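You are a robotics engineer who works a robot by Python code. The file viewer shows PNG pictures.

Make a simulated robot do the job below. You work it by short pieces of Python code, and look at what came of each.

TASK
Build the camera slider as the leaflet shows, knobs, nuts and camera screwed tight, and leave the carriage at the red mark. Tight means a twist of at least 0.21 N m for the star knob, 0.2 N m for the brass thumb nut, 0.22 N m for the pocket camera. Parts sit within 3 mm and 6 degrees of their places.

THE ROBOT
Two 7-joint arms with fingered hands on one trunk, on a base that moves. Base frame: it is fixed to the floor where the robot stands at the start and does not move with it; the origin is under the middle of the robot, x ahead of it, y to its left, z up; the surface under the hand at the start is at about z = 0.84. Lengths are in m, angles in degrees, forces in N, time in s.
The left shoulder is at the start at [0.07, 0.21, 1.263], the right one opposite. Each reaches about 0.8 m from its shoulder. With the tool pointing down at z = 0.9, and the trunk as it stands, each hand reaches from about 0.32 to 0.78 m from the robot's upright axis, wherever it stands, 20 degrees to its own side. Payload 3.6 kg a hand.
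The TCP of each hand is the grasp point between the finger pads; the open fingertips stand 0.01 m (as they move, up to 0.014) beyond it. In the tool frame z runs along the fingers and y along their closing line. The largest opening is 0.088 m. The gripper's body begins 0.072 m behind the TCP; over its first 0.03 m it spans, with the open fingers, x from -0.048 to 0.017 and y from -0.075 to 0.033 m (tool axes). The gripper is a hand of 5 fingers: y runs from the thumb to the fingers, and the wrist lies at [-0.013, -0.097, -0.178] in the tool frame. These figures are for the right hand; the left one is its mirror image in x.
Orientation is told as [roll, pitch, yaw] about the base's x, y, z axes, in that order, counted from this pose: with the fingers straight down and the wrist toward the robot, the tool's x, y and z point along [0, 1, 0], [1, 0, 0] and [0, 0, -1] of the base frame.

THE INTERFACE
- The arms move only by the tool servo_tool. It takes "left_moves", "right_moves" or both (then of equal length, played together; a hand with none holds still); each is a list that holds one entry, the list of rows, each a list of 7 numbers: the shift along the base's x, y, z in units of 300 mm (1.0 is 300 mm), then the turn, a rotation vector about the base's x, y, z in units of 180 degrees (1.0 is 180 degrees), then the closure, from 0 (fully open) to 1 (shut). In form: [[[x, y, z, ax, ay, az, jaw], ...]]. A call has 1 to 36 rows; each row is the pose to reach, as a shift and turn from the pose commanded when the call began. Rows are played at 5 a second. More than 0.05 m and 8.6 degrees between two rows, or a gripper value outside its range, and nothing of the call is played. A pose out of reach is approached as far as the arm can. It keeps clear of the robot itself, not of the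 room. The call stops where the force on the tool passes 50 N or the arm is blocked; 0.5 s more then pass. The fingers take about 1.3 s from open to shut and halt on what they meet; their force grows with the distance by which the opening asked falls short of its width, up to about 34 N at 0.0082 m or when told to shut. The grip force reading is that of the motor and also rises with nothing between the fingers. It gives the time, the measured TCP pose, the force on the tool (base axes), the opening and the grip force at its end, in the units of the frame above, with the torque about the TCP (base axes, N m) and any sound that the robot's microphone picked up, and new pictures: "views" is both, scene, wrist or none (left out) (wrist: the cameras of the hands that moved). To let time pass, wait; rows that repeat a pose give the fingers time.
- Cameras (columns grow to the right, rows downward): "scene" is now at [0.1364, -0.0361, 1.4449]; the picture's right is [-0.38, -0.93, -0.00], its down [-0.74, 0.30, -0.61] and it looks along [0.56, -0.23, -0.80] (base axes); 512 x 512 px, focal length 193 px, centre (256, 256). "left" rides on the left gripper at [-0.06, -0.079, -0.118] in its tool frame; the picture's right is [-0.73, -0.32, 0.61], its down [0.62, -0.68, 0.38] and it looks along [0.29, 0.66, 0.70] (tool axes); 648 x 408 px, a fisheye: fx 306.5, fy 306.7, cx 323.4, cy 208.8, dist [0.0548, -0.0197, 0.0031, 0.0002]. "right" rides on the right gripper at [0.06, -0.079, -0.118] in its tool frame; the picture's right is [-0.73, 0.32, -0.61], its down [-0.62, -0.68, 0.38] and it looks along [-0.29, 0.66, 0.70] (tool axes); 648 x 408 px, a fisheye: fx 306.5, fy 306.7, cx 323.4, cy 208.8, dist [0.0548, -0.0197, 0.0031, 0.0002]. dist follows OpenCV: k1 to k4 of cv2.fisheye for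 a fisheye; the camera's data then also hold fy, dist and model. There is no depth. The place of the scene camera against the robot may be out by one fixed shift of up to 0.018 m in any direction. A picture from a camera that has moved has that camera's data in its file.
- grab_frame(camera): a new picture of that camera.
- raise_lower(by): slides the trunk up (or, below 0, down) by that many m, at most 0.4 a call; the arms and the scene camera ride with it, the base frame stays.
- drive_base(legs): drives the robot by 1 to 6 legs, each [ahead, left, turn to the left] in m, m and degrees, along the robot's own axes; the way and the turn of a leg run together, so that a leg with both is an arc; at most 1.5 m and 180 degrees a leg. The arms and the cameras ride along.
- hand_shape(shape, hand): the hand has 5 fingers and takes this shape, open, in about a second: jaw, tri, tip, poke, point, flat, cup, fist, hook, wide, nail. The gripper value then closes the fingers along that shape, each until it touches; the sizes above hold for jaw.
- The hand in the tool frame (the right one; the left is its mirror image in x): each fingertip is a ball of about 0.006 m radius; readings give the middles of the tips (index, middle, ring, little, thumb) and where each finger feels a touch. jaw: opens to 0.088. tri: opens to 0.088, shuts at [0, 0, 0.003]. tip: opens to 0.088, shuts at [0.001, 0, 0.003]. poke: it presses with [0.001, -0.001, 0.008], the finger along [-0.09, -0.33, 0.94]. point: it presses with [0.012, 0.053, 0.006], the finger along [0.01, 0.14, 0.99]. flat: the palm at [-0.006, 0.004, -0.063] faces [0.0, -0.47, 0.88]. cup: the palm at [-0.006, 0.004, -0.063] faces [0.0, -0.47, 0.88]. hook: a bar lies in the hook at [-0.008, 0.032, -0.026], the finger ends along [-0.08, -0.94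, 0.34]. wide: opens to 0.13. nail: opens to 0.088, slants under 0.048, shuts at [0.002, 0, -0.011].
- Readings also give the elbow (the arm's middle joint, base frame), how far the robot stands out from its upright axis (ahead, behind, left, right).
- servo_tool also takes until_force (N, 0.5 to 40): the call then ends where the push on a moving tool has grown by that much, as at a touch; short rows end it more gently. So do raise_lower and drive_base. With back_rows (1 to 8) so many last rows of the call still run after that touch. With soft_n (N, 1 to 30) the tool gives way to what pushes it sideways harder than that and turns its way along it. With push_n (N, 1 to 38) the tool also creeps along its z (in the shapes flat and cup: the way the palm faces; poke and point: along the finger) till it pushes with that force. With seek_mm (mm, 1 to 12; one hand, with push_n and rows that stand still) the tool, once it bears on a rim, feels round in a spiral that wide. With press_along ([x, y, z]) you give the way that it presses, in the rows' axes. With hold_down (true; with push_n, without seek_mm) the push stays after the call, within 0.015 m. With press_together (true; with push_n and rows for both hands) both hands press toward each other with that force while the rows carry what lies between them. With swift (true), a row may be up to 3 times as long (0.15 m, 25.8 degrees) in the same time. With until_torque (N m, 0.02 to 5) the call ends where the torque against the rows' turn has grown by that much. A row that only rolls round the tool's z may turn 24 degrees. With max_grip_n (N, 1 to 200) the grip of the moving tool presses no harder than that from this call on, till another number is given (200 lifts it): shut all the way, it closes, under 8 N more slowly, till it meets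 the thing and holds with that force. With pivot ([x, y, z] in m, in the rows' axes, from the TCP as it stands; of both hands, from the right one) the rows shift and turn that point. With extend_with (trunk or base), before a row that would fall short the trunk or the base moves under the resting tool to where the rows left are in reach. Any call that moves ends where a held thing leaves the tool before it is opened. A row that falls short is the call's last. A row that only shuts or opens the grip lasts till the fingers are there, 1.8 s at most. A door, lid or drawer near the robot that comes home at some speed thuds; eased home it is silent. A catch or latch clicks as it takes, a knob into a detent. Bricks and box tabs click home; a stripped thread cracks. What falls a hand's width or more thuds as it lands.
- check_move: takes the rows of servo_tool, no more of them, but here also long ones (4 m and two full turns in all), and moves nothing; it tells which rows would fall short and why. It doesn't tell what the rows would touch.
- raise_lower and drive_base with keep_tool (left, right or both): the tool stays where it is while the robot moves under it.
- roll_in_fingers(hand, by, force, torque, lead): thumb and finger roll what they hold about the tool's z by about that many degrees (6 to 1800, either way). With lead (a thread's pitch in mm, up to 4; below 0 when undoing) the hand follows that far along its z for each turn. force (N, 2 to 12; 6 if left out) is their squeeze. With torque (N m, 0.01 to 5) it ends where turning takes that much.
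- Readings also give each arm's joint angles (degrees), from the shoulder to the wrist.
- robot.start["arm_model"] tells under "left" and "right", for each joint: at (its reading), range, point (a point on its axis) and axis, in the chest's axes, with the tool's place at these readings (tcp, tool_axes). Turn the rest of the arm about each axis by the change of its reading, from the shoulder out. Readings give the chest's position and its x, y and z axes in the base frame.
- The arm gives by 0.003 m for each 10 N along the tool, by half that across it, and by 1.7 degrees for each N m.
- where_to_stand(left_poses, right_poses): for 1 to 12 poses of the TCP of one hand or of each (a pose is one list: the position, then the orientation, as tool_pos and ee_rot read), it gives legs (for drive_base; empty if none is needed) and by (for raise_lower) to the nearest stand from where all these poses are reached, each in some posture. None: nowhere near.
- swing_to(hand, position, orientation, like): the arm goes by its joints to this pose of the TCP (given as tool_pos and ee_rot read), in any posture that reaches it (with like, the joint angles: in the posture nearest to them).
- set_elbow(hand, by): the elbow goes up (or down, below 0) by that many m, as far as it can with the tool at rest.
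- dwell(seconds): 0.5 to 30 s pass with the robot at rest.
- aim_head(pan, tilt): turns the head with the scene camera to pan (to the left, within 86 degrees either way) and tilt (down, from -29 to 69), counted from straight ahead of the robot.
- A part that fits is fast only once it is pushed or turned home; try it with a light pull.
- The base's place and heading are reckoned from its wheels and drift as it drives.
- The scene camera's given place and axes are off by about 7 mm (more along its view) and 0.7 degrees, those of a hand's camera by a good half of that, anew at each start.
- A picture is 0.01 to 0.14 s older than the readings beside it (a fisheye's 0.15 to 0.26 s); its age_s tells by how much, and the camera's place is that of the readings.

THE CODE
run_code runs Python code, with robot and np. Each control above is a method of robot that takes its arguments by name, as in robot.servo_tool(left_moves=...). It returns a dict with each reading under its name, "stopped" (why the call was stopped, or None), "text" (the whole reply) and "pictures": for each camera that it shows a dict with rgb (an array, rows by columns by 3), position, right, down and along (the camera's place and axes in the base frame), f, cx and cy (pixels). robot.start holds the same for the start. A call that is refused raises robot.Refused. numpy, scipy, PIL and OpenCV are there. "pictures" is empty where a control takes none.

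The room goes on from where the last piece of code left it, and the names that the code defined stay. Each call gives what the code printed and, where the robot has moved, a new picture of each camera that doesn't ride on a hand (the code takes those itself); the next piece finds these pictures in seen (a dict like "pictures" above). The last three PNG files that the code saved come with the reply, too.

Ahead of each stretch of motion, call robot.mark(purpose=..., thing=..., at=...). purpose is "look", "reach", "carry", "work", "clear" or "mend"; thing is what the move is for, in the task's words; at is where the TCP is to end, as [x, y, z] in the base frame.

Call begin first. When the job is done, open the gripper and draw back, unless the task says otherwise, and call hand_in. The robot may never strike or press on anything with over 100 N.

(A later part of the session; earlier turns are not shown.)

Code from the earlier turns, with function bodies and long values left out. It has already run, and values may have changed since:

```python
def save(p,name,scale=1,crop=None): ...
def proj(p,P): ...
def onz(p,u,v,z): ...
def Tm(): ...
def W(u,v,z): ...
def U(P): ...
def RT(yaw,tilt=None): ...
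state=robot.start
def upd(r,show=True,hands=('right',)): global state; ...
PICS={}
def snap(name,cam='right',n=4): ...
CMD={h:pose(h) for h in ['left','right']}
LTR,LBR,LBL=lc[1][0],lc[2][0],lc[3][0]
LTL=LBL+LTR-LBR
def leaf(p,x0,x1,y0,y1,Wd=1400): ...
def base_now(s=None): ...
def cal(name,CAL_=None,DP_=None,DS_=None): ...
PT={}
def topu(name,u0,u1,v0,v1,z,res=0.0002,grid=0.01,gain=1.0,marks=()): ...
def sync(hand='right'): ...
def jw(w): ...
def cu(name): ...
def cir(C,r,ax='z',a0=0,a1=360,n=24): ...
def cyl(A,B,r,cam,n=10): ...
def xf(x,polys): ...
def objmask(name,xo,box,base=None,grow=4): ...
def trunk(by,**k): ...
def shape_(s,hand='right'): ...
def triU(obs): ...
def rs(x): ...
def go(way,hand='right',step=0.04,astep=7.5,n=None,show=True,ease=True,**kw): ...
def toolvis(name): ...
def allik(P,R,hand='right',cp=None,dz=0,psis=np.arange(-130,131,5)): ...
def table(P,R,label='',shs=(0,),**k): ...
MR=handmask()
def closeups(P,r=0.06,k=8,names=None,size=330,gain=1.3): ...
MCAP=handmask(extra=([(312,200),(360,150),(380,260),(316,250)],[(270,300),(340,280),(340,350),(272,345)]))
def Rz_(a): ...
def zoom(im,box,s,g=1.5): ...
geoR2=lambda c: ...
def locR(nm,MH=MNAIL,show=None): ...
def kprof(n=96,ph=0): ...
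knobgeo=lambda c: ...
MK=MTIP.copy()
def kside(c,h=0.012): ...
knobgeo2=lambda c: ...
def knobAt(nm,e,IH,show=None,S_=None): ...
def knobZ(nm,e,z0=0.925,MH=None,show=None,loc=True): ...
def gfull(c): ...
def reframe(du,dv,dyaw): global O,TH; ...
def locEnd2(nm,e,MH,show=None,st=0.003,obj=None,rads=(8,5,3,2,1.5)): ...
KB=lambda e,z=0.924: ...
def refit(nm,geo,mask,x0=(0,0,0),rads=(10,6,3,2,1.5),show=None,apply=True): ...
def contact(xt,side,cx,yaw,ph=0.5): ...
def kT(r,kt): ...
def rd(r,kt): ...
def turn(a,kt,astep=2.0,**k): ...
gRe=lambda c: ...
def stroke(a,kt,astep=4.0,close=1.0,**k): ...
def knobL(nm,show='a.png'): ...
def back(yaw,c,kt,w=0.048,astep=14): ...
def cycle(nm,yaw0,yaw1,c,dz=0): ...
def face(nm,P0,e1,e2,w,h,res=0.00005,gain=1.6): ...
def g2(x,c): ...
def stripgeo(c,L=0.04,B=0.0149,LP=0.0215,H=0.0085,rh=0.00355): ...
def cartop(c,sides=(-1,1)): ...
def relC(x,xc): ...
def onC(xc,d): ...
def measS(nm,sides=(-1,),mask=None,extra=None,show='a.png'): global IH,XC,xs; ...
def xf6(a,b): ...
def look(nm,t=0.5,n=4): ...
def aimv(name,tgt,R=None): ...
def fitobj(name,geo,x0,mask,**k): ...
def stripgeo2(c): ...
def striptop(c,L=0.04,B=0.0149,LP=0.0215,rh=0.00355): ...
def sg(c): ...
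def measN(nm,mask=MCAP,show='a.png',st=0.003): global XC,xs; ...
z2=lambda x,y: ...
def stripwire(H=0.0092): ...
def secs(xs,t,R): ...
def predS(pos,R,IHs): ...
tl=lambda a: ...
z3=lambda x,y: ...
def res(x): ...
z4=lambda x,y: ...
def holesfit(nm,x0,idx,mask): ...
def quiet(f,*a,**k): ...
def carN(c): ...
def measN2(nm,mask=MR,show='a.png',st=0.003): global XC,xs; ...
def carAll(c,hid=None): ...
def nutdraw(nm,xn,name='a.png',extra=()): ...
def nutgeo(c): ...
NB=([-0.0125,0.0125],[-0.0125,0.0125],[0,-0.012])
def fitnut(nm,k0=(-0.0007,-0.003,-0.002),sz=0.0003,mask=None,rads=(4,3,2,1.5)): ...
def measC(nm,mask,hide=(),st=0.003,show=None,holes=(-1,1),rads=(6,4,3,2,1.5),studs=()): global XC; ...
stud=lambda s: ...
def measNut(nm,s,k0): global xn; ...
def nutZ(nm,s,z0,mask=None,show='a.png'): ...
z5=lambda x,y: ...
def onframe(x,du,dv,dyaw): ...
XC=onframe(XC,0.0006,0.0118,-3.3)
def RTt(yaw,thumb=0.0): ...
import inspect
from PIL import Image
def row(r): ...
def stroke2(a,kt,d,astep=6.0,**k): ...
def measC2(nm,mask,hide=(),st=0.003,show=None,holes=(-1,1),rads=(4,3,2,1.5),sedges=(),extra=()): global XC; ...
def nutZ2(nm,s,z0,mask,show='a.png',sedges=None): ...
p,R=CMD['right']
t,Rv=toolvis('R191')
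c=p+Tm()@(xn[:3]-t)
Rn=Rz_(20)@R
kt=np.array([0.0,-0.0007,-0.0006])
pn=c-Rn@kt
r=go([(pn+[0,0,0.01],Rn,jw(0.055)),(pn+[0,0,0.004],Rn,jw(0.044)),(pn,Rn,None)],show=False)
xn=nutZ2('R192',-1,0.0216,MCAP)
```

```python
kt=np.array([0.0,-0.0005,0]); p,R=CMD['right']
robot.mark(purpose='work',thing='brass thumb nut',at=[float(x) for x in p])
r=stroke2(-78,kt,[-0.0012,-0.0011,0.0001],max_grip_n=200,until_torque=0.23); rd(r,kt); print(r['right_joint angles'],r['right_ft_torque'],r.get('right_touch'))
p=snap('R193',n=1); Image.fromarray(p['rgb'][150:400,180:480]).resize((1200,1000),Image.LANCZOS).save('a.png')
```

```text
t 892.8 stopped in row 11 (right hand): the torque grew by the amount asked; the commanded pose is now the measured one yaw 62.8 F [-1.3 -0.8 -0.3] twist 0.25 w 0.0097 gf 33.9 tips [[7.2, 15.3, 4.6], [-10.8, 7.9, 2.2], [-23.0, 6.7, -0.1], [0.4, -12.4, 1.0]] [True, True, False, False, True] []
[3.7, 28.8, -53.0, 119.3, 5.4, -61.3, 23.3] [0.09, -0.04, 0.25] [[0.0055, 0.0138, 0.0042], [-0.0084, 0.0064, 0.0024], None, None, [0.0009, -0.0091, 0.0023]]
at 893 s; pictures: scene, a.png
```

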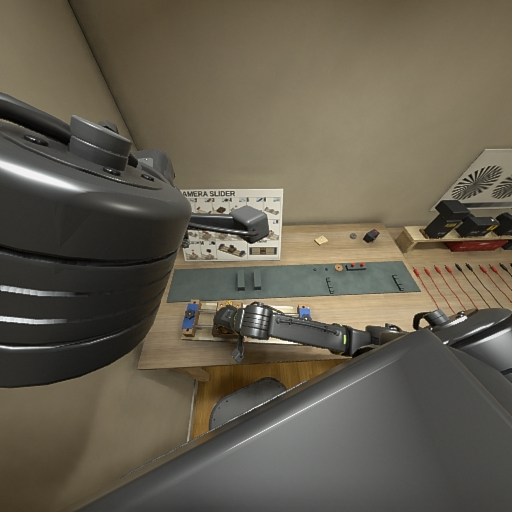

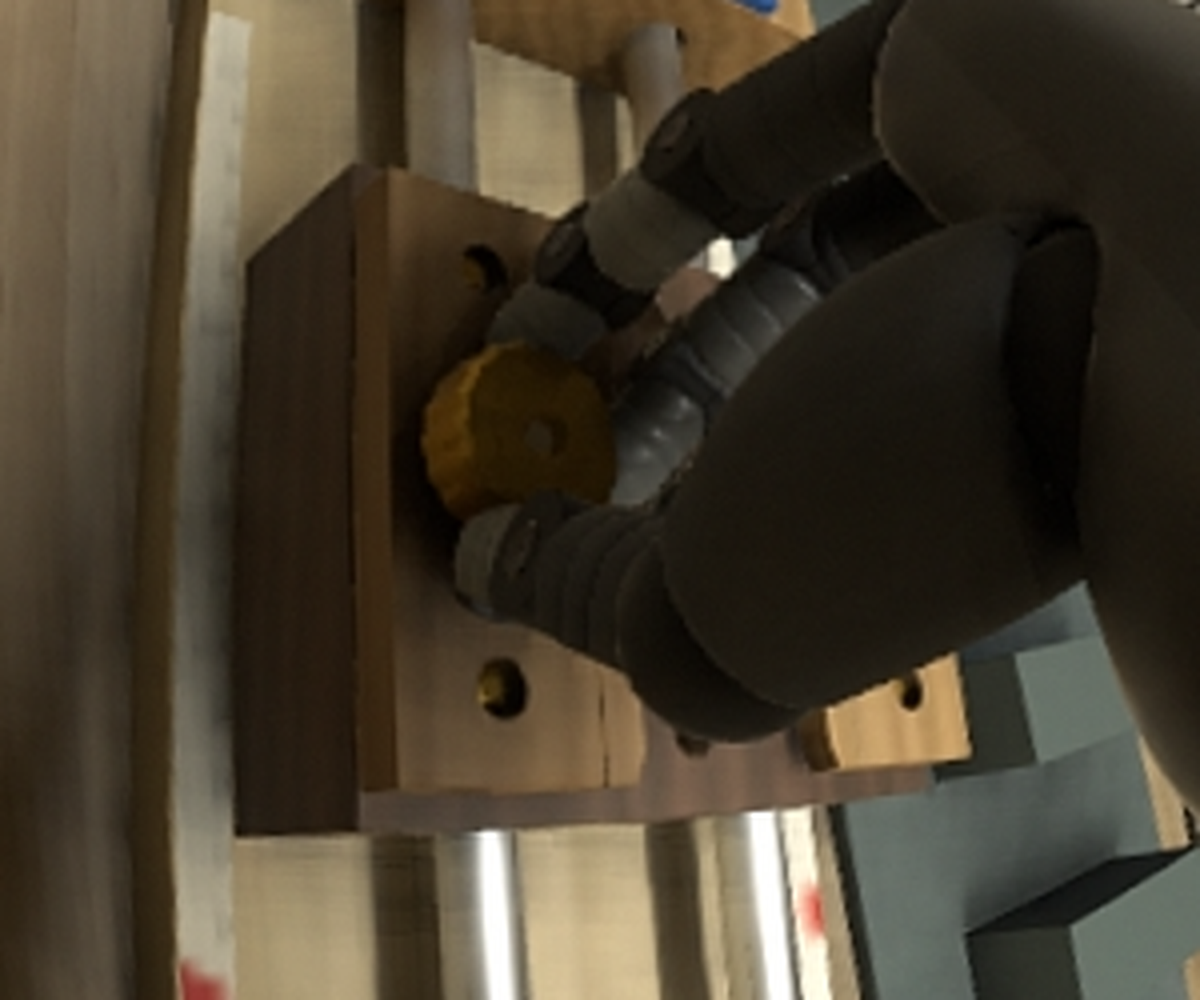

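```python
sync()
p,R=CMD['right']
robot.mark(purpose='clear',thing='brass thumb nut',at=[float(x) for x in p+[0,0,0.04]])
r=go([(p,R,jw(0.045)),(p+[0,0,0.006],R,None,0.01),(p+Tm()@[0.01,0.01,0.04],Rz_(5)@R,jw(0.06))],max_grip_n=200)
look('R194')
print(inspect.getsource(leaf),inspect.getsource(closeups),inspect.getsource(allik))
print(state['chest position'],U(state['chest position']),[k for k in state if 'chest' in k or 'base' in k])
for k,z in [('pin1',0.88),('pin2',0.88),('cork',0.855),('spacer',0.85)]:
    for yaw in (0,30,60,90):
        q=U(PT[k]); table(W(q[0],q[1],z),RT(yaw),'%s yaw %d'%(k,yaw))
```

```text
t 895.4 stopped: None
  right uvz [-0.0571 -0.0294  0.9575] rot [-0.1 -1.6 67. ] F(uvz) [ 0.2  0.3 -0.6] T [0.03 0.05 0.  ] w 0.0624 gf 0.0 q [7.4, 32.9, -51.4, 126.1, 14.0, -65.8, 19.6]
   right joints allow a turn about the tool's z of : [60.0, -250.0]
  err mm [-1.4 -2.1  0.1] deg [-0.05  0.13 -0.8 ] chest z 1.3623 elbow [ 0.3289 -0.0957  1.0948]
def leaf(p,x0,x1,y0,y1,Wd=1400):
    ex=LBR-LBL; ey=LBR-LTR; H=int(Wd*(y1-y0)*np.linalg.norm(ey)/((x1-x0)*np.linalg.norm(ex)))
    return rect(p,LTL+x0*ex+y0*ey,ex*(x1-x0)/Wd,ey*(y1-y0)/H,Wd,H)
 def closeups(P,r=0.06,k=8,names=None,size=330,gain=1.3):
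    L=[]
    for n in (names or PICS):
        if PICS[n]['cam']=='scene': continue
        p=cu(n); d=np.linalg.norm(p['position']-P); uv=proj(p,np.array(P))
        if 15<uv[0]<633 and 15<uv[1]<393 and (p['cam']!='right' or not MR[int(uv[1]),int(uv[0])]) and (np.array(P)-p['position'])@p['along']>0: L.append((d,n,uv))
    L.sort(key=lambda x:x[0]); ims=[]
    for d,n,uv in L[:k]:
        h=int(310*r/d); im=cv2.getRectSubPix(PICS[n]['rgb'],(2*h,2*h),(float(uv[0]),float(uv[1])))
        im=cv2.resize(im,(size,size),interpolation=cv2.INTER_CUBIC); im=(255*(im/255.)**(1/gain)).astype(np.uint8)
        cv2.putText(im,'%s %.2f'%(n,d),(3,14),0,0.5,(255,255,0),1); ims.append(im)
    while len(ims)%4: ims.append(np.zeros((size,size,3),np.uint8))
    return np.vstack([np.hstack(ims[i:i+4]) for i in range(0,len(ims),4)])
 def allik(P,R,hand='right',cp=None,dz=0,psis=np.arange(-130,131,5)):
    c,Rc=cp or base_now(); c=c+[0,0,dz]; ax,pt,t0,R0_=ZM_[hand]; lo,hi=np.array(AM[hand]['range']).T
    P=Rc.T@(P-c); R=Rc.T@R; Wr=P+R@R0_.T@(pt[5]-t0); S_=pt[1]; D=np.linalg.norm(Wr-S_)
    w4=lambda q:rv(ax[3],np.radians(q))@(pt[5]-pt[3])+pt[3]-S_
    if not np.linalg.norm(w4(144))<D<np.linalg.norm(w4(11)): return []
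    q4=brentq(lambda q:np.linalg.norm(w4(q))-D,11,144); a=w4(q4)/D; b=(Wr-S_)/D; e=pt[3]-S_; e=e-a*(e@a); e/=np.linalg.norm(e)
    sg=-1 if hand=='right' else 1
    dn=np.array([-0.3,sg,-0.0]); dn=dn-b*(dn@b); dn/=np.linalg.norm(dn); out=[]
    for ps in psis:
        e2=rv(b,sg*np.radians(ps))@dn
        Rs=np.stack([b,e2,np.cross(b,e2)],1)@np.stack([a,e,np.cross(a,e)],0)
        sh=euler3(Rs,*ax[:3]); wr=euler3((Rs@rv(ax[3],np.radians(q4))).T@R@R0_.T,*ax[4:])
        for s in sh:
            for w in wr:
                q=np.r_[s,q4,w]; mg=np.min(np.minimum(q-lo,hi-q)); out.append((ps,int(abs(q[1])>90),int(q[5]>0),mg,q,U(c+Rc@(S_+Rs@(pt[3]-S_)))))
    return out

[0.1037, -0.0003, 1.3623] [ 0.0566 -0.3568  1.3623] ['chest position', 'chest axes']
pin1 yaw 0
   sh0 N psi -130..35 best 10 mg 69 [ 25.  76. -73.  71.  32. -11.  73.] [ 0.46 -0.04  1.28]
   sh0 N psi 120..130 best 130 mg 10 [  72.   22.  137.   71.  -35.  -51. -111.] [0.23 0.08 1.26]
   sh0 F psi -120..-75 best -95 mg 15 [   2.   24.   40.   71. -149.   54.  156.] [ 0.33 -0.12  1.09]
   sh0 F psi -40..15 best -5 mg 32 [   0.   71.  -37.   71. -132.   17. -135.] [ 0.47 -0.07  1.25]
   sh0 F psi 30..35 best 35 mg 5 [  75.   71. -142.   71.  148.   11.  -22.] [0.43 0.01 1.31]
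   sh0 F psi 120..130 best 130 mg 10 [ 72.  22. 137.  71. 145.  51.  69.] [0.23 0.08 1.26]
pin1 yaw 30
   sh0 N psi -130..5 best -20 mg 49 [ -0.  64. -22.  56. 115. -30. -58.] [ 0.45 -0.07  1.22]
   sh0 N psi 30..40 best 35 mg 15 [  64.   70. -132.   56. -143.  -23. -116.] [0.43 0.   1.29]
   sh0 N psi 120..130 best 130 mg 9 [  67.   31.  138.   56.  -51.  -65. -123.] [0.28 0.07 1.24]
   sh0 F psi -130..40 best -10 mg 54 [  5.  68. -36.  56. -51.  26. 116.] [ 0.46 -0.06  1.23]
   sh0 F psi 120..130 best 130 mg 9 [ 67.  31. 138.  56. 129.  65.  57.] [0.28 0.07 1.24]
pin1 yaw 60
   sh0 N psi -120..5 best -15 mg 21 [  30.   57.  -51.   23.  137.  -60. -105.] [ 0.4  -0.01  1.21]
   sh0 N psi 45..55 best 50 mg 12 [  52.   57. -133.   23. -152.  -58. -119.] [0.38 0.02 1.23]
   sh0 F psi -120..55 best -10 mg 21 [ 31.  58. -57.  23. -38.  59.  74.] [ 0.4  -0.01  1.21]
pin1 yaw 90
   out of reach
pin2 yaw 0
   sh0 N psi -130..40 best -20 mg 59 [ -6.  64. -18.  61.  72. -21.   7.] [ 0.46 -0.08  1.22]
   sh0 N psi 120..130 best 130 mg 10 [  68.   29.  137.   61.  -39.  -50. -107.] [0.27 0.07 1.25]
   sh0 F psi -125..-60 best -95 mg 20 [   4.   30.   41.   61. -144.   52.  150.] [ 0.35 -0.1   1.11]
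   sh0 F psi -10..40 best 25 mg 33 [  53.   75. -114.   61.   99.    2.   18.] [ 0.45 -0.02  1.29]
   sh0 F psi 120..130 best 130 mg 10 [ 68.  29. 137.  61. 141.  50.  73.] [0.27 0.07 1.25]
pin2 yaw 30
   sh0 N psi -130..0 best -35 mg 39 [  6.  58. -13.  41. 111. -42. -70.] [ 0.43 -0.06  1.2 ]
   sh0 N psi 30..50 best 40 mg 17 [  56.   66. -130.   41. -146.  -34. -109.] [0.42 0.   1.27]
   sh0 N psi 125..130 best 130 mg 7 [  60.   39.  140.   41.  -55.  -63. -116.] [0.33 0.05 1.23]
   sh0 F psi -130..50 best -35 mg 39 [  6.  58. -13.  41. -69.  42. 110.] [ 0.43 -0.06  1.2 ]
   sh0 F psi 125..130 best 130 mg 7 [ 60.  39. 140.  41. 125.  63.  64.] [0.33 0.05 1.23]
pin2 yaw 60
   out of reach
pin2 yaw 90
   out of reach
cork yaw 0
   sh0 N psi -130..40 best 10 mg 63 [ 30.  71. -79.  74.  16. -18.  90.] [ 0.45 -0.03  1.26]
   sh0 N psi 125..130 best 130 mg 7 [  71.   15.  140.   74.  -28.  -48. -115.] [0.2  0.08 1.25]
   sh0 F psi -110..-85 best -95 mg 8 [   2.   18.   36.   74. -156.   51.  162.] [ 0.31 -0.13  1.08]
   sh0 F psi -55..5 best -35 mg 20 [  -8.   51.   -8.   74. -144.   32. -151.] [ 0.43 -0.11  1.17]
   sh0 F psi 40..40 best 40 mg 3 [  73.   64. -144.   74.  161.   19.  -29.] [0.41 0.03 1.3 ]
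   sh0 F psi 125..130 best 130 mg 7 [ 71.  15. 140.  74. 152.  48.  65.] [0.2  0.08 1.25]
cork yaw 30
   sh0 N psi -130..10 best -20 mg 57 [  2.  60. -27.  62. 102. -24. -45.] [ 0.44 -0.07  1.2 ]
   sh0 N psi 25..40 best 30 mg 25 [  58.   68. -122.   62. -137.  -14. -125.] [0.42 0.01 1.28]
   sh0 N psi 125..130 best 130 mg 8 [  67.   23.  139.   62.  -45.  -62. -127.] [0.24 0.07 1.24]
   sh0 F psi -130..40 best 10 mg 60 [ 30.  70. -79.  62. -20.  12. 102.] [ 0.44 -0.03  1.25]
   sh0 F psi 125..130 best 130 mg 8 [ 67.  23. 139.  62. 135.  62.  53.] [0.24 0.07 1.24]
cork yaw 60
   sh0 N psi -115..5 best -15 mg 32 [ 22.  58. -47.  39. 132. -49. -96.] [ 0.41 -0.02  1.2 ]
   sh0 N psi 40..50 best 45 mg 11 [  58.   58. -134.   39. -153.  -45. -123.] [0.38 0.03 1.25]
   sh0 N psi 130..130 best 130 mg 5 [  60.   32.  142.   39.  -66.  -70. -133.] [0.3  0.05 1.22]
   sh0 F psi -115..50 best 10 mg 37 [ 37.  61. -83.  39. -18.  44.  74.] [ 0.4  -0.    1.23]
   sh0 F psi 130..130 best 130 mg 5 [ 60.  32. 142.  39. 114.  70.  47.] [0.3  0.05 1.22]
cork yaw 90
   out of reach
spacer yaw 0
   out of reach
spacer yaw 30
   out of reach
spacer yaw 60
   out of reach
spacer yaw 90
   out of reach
at 896 s; pictures: scene
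```

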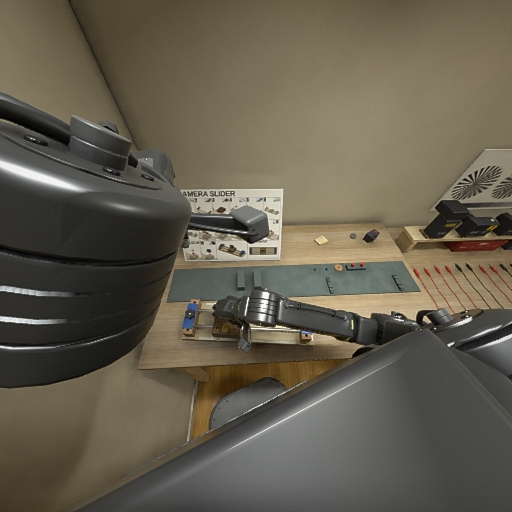

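```python
cen=U((LTL+LBR)/2); L=[]
for n in PICS:
    if PICS[n]['cam']=='scene': continue
    try:
        p=cu(n); uv=proj(p,cen); d=np.linalg.norm(p['position']-cen)
        if 60<uv[0]<590 and 40<uv[1]<370 and (cen-p['position'])@p['along']>0 and (p['cam']!='right' or not MR[int(uv[1]),int(uv[0])]): L.append((round(d,3),n))
    except Exception as e: pass
print(sorted(L)[:12]); print([n for n in PICS if not n.startswith('R')])
save(closeups(U((PT['pin1']+PT['pin2'])/2)-[0,0,0.01],r=0.055,k=8),'a.png')
save(closeups(np.array([0.315,0.41,0.855]),r=0.06,k=8),'b.png')
```

```text
[(np.float64(0.27), 'R20'), (np.float64(0.272), 'R21'), (np.float64(0.279), 'R19'), (np.float64(0.282), 'R3'), (np.float64(0.324), 'R137'), (np.float64(0.325), 'R136'), (np.float64(0.326), 'R138'), (np.float64(0.388), 'R185'), (np.float64(0.388), 'R186'), (np.float64(0.389), 'R184'), (np.float64(0.392), 'R162'), (np.float64(0.392), 'R163')]
['S0', 'L0', 'S1', 'L1', 'S2', 'L2', 'S3', 'S4', 'S5', 'S56', 'S76', 'L76', 'S88', 'S107', 'S_a', 'S_b', 'S_c', 'L_c']
at 896 s; pictures: a.png, b.png
```

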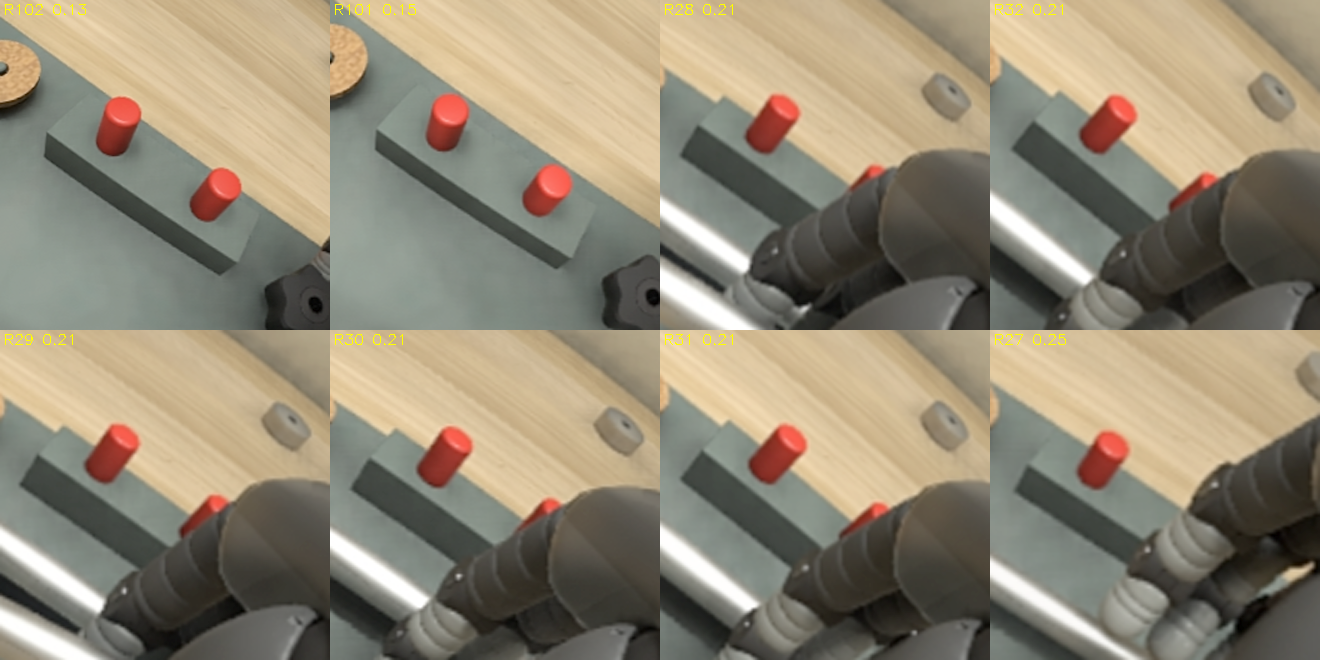

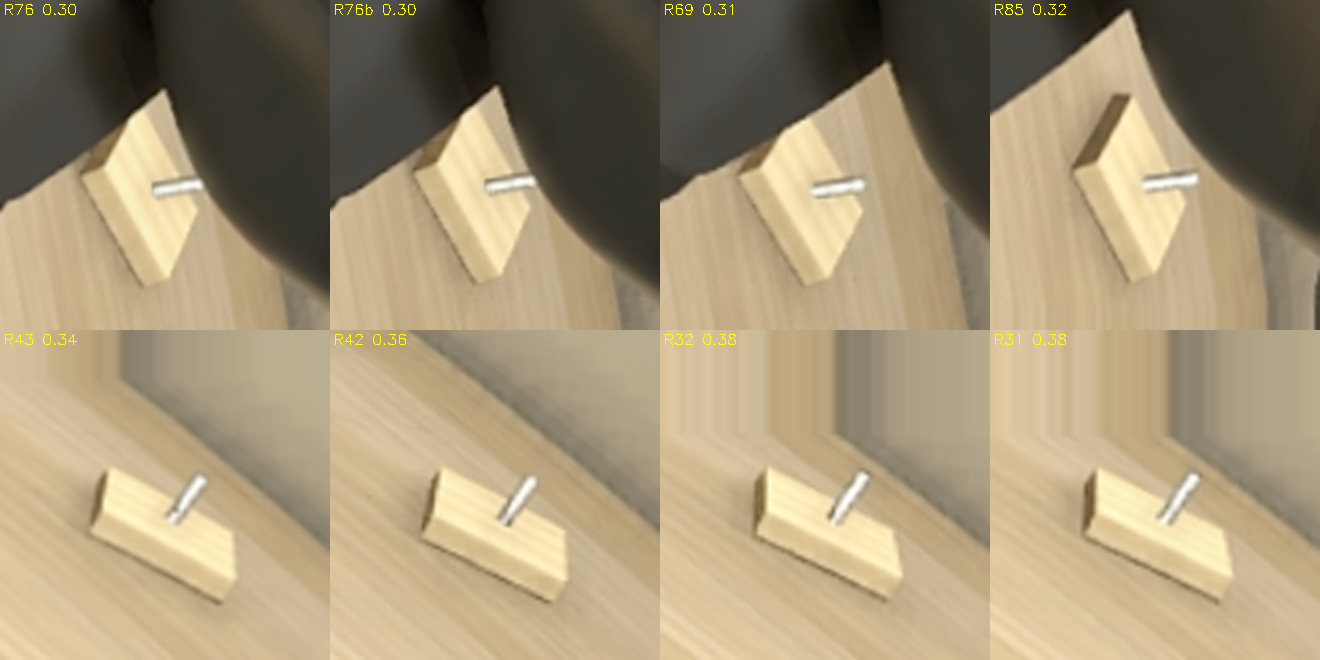

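```python
for nm,f in (('R3','a.png'),('R20','b.png')):
    im=leaf(cal(nm),0,1,0.3,1,Wd=1700); Image.fromarray(im).save(f)
save(np.vstack([closeups(U(PT['spacer']),r=0.035,k=4),closeups(np.array([0.555,0.44,0.865]),r=0.07,k=8)]),'c.png')
```

```text
at 896 s; pictures: a.png, b.png, c.png
```

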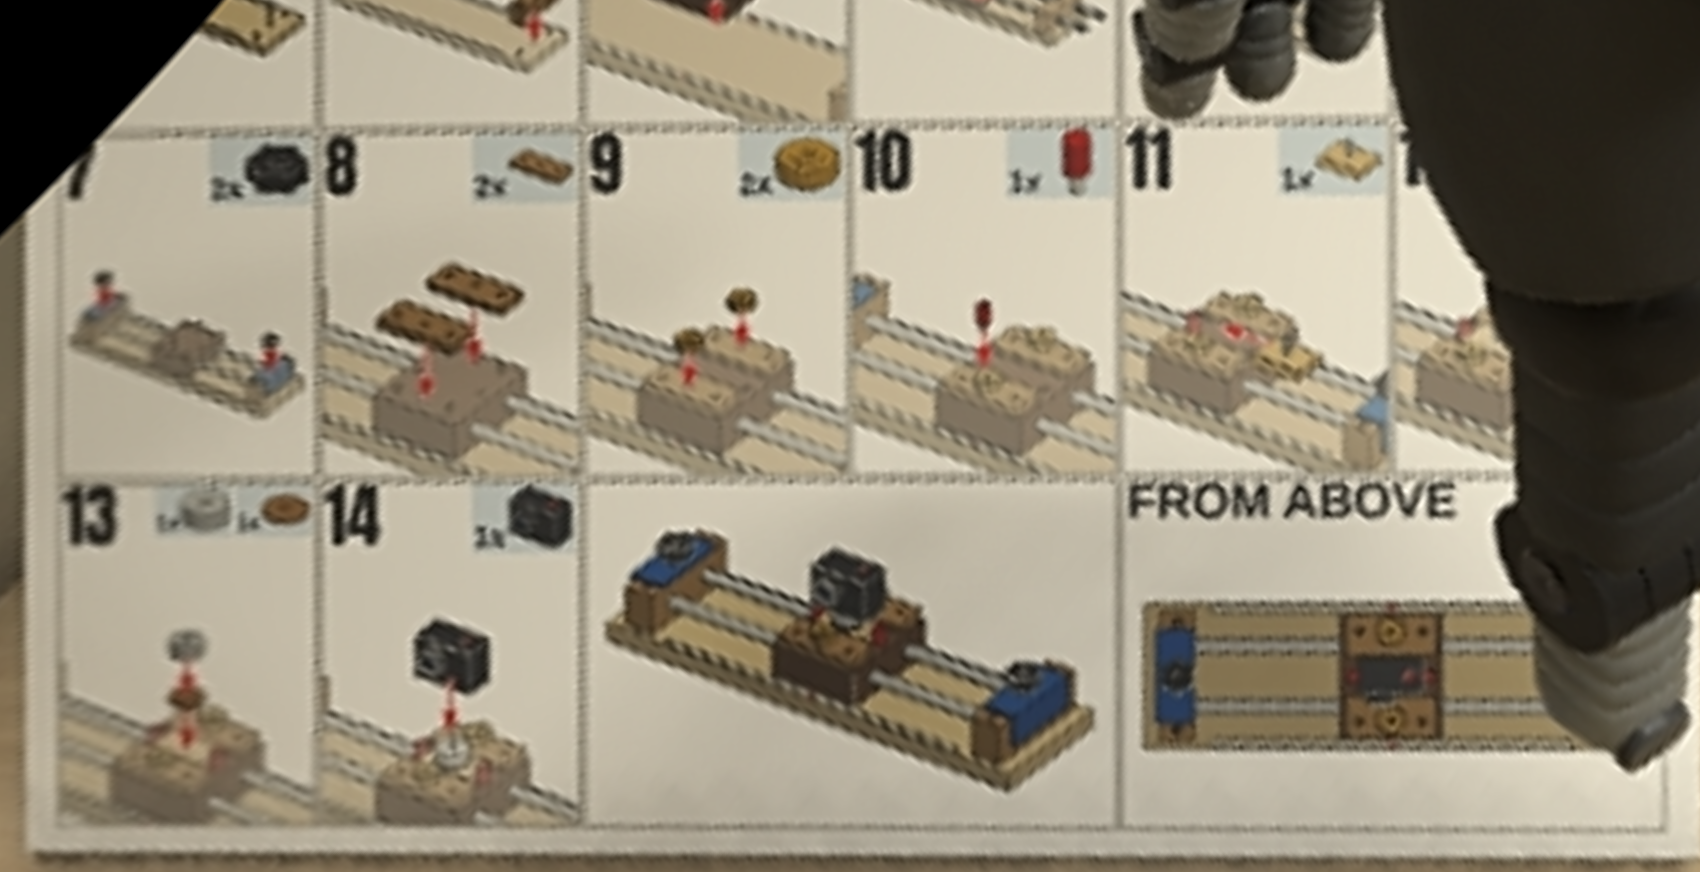

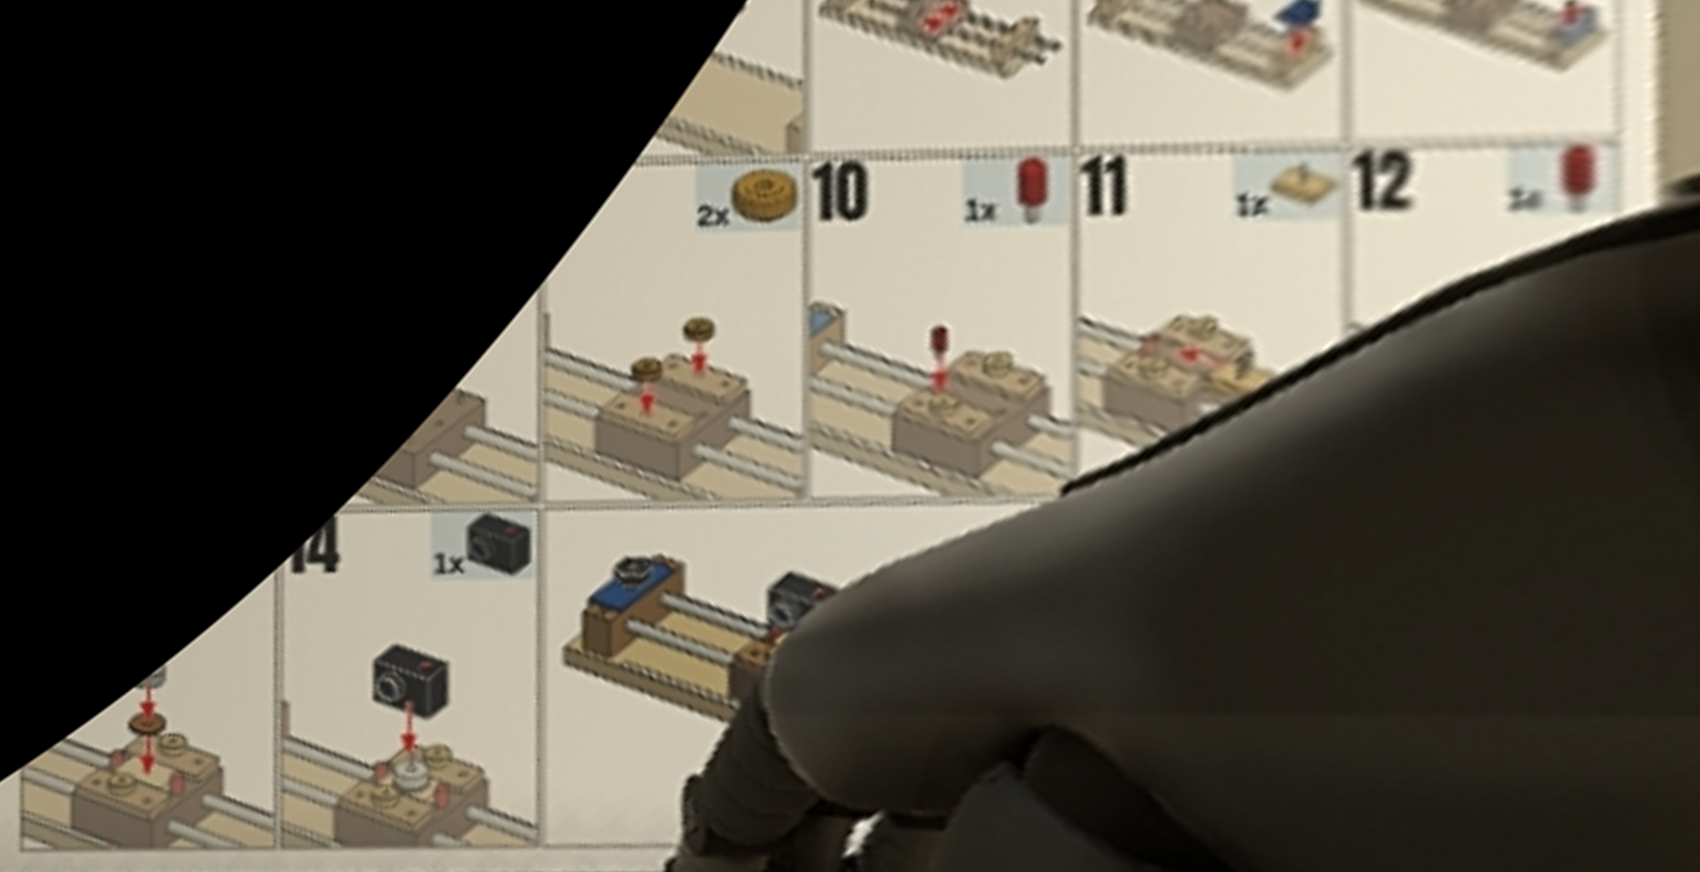

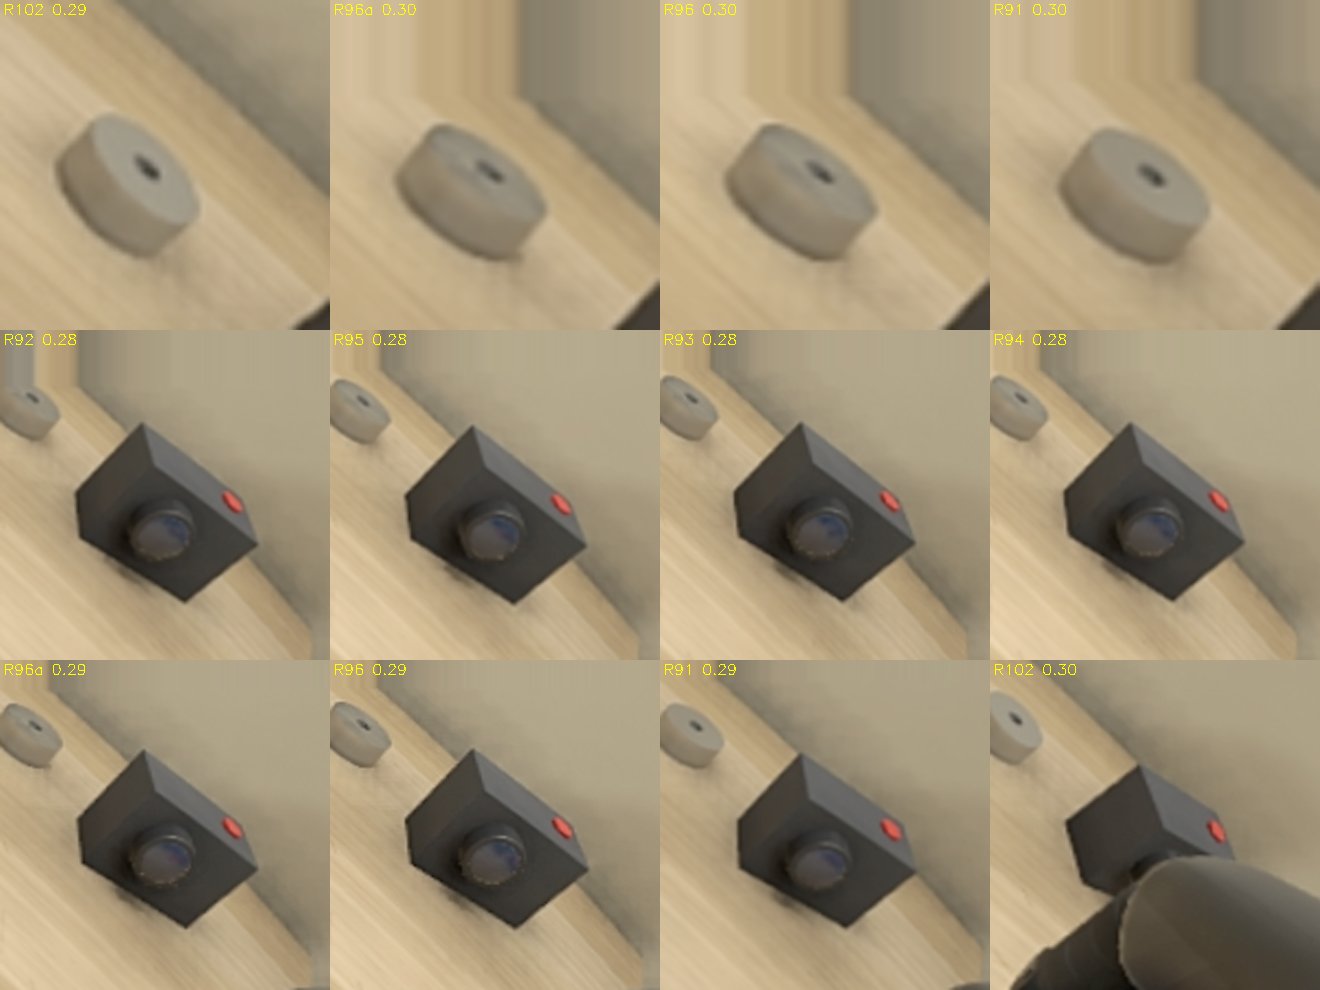

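```python
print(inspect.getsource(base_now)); print(state['text']); print(Tm().T@np.array(state['chest axes']).T)
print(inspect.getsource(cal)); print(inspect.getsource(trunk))
p=snap('S194',cam='scene',n=2)
save(topu('S194',-0.45,1.1,-0.45,0.65,0.8415,res=0.001,grid=0.1),'a.png')
```

```text
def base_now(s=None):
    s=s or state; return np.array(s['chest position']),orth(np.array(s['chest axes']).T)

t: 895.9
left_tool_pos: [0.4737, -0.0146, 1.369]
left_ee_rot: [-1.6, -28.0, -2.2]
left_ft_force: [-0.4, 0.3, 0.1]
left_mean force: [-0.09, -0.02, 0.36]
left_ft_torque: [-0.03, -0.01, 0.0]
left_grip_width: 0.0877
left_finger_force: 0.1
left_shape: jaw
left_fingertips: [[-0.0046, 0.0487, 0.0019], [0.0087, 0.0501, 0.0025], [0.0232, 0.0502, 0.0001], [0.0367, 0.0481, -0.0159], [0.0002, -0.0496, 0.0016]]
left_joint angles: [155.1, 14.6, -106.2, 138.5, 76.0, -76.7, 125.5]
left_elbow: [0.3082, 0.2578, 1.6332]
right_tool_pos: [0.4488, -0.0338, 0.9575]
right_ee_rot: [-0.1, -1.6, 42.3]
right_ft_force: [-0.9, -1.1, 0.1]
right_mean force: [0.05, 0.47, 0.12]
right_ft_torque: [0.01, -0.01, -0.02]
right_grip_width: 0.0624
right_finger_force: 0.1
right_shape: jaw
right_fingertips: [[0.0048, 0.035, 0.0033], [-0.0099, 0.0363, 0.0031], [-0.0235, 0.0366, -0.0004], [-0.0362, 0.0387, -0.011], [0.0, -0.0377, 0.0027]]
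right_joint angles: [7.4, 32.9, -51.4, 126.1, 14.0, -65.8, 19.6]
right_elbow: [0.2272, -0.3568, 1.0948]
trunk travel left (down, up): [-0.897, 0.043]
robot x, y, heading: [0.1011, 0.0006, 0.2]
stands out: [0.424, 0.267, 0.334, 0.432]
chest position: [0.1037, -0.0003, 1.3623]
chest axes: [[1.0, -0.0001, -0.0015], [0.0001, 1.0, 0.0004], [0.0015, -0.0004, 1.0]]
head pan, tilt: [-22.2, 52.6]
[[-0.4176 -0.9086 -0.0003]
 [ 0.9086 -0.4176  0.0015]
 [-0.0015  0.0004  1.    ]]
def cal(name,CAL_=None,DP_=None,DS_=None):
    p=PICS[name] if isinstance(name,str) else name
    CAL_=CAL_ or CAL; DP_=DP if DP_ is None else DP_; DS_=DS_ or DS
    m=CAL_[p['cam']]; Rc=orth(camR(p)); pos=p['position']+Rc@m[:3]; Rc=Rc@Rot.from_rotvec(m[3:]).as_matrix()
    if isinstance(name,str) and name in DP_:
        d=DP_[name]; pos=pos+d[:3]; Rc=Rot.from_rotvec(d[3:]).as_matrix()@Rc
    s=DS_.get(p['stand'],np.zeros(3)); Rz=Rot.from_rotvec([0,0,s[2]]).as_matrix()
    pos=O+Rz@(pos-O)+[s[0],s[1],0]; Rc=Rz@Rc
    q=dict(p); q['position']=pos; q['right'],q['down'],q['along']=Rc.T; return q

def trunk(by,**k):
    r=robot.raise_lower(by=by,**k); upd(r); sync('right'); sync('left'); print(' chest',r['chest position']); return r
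at 896 s; pictures: a.png
```

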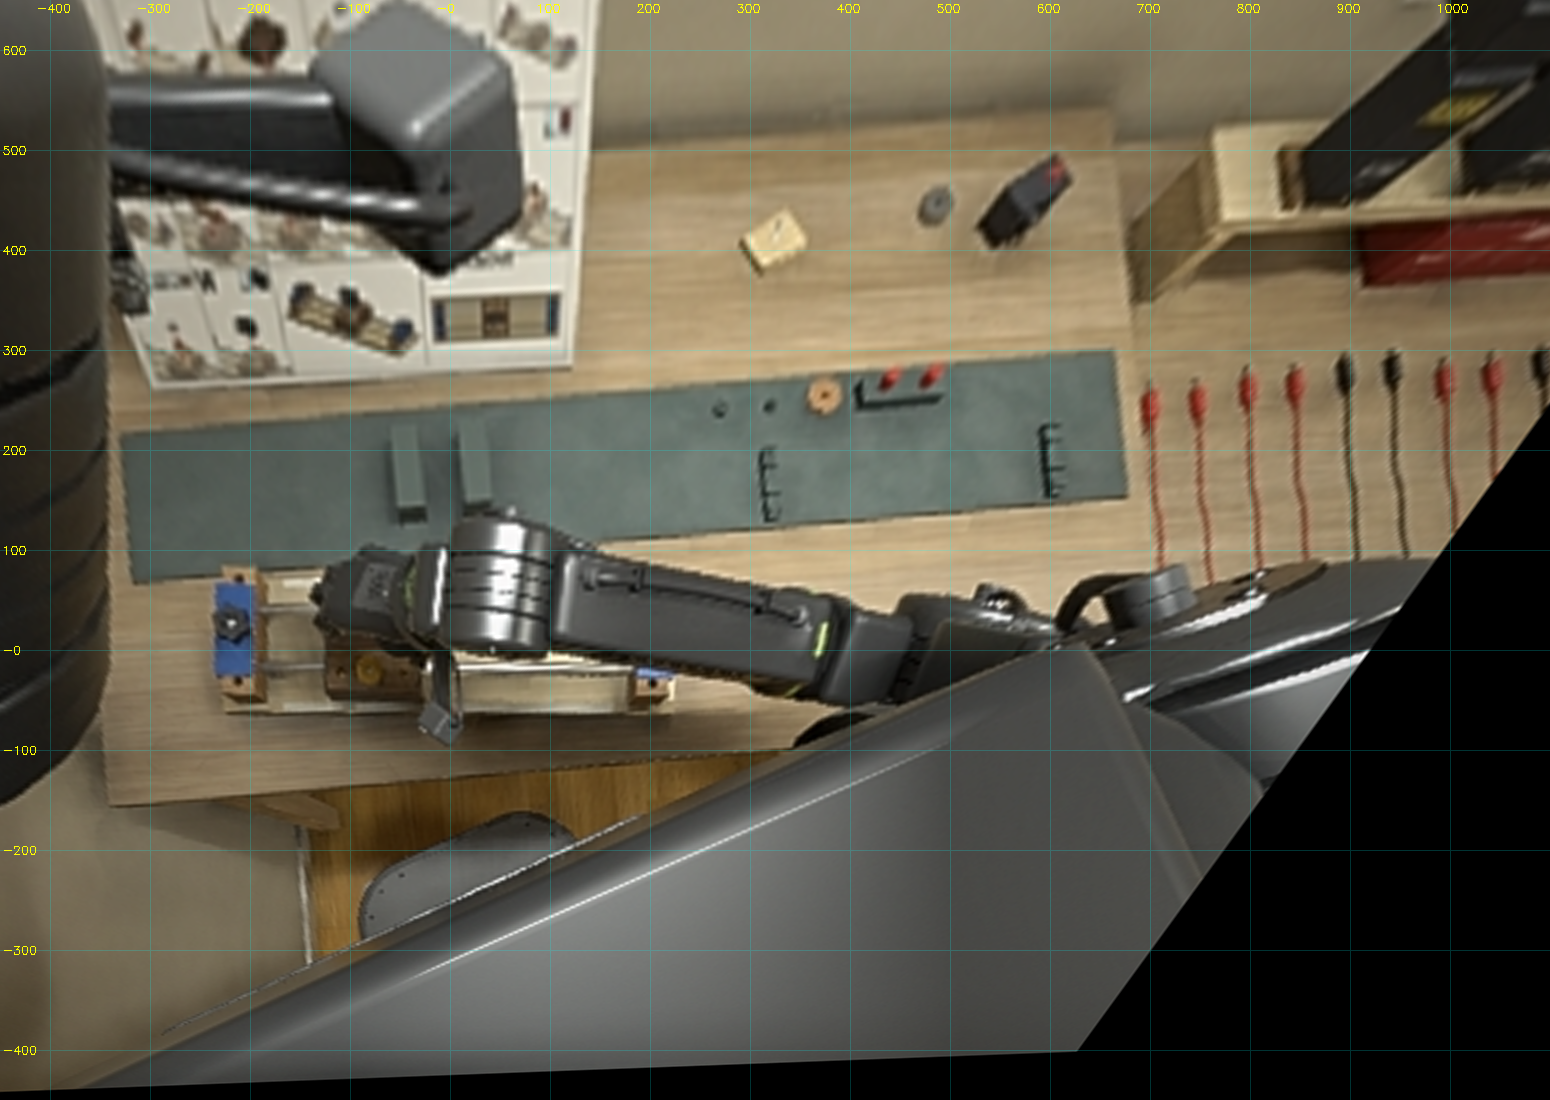

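```python
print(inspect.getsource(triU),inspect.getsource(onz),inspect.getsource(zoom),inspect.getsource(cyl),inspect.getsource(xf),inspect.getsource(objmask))
ims=[]
for nm in ['R85','R43','R69','R32']:
    im=topu(nm,0.27,0.39,0.35,0.47,0.8415+0.002,res=0.0002,grid=0.02); ims.append(im)
save(np.vstack([np.hstack(ims[:2]),np.hstack(ims[2:])]),'a.png')
ims=[]
for nm in ['R91','R92','R102','S194']:
    im=topu(nm,0.46,0.62,0.38,0.54,0.8415+0.002,res=0.00027,grid=0.02,gain=1.4); ims.append(im)
save(np.vstack([np.hstack(ims[:2]),np.hstack(ims[2:])]),'b.png')
```

```text
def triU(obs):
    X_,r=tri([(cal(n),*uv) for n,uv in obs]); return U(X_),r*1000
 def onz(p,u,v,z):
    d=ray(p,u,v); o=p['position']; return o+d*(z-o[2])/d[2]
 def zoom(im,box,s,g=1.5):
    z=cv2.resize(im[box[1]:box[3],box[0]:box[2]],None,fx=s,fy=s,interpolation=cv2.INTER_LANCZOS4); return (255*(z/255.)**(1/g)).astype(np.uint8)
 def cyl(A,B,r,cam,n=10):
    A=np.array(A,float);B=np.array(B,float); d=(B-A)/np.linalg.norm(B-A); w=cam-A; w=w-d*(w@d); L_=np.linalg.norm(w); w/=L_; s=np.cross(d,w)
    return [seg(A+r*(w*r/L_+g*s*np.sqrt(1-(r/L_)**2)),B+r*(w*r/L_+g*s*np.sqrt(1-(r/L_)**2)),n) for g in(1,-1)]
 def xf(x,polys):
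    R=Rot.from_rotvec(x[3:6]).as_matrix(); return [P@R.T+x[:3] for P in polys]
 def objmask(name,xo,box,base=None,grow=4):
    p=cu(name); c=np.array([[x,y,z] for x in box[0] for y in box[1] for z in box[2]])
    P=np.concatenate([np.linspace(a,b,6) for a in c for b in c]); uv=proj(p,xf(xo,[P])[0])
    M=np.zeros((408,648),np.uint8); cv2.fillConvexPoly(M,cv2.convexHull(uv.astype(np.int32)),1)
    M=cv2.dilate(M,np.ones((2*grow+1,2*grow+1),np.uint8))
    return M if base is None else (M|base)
at 896 s; pictures: a.png, b.png
```

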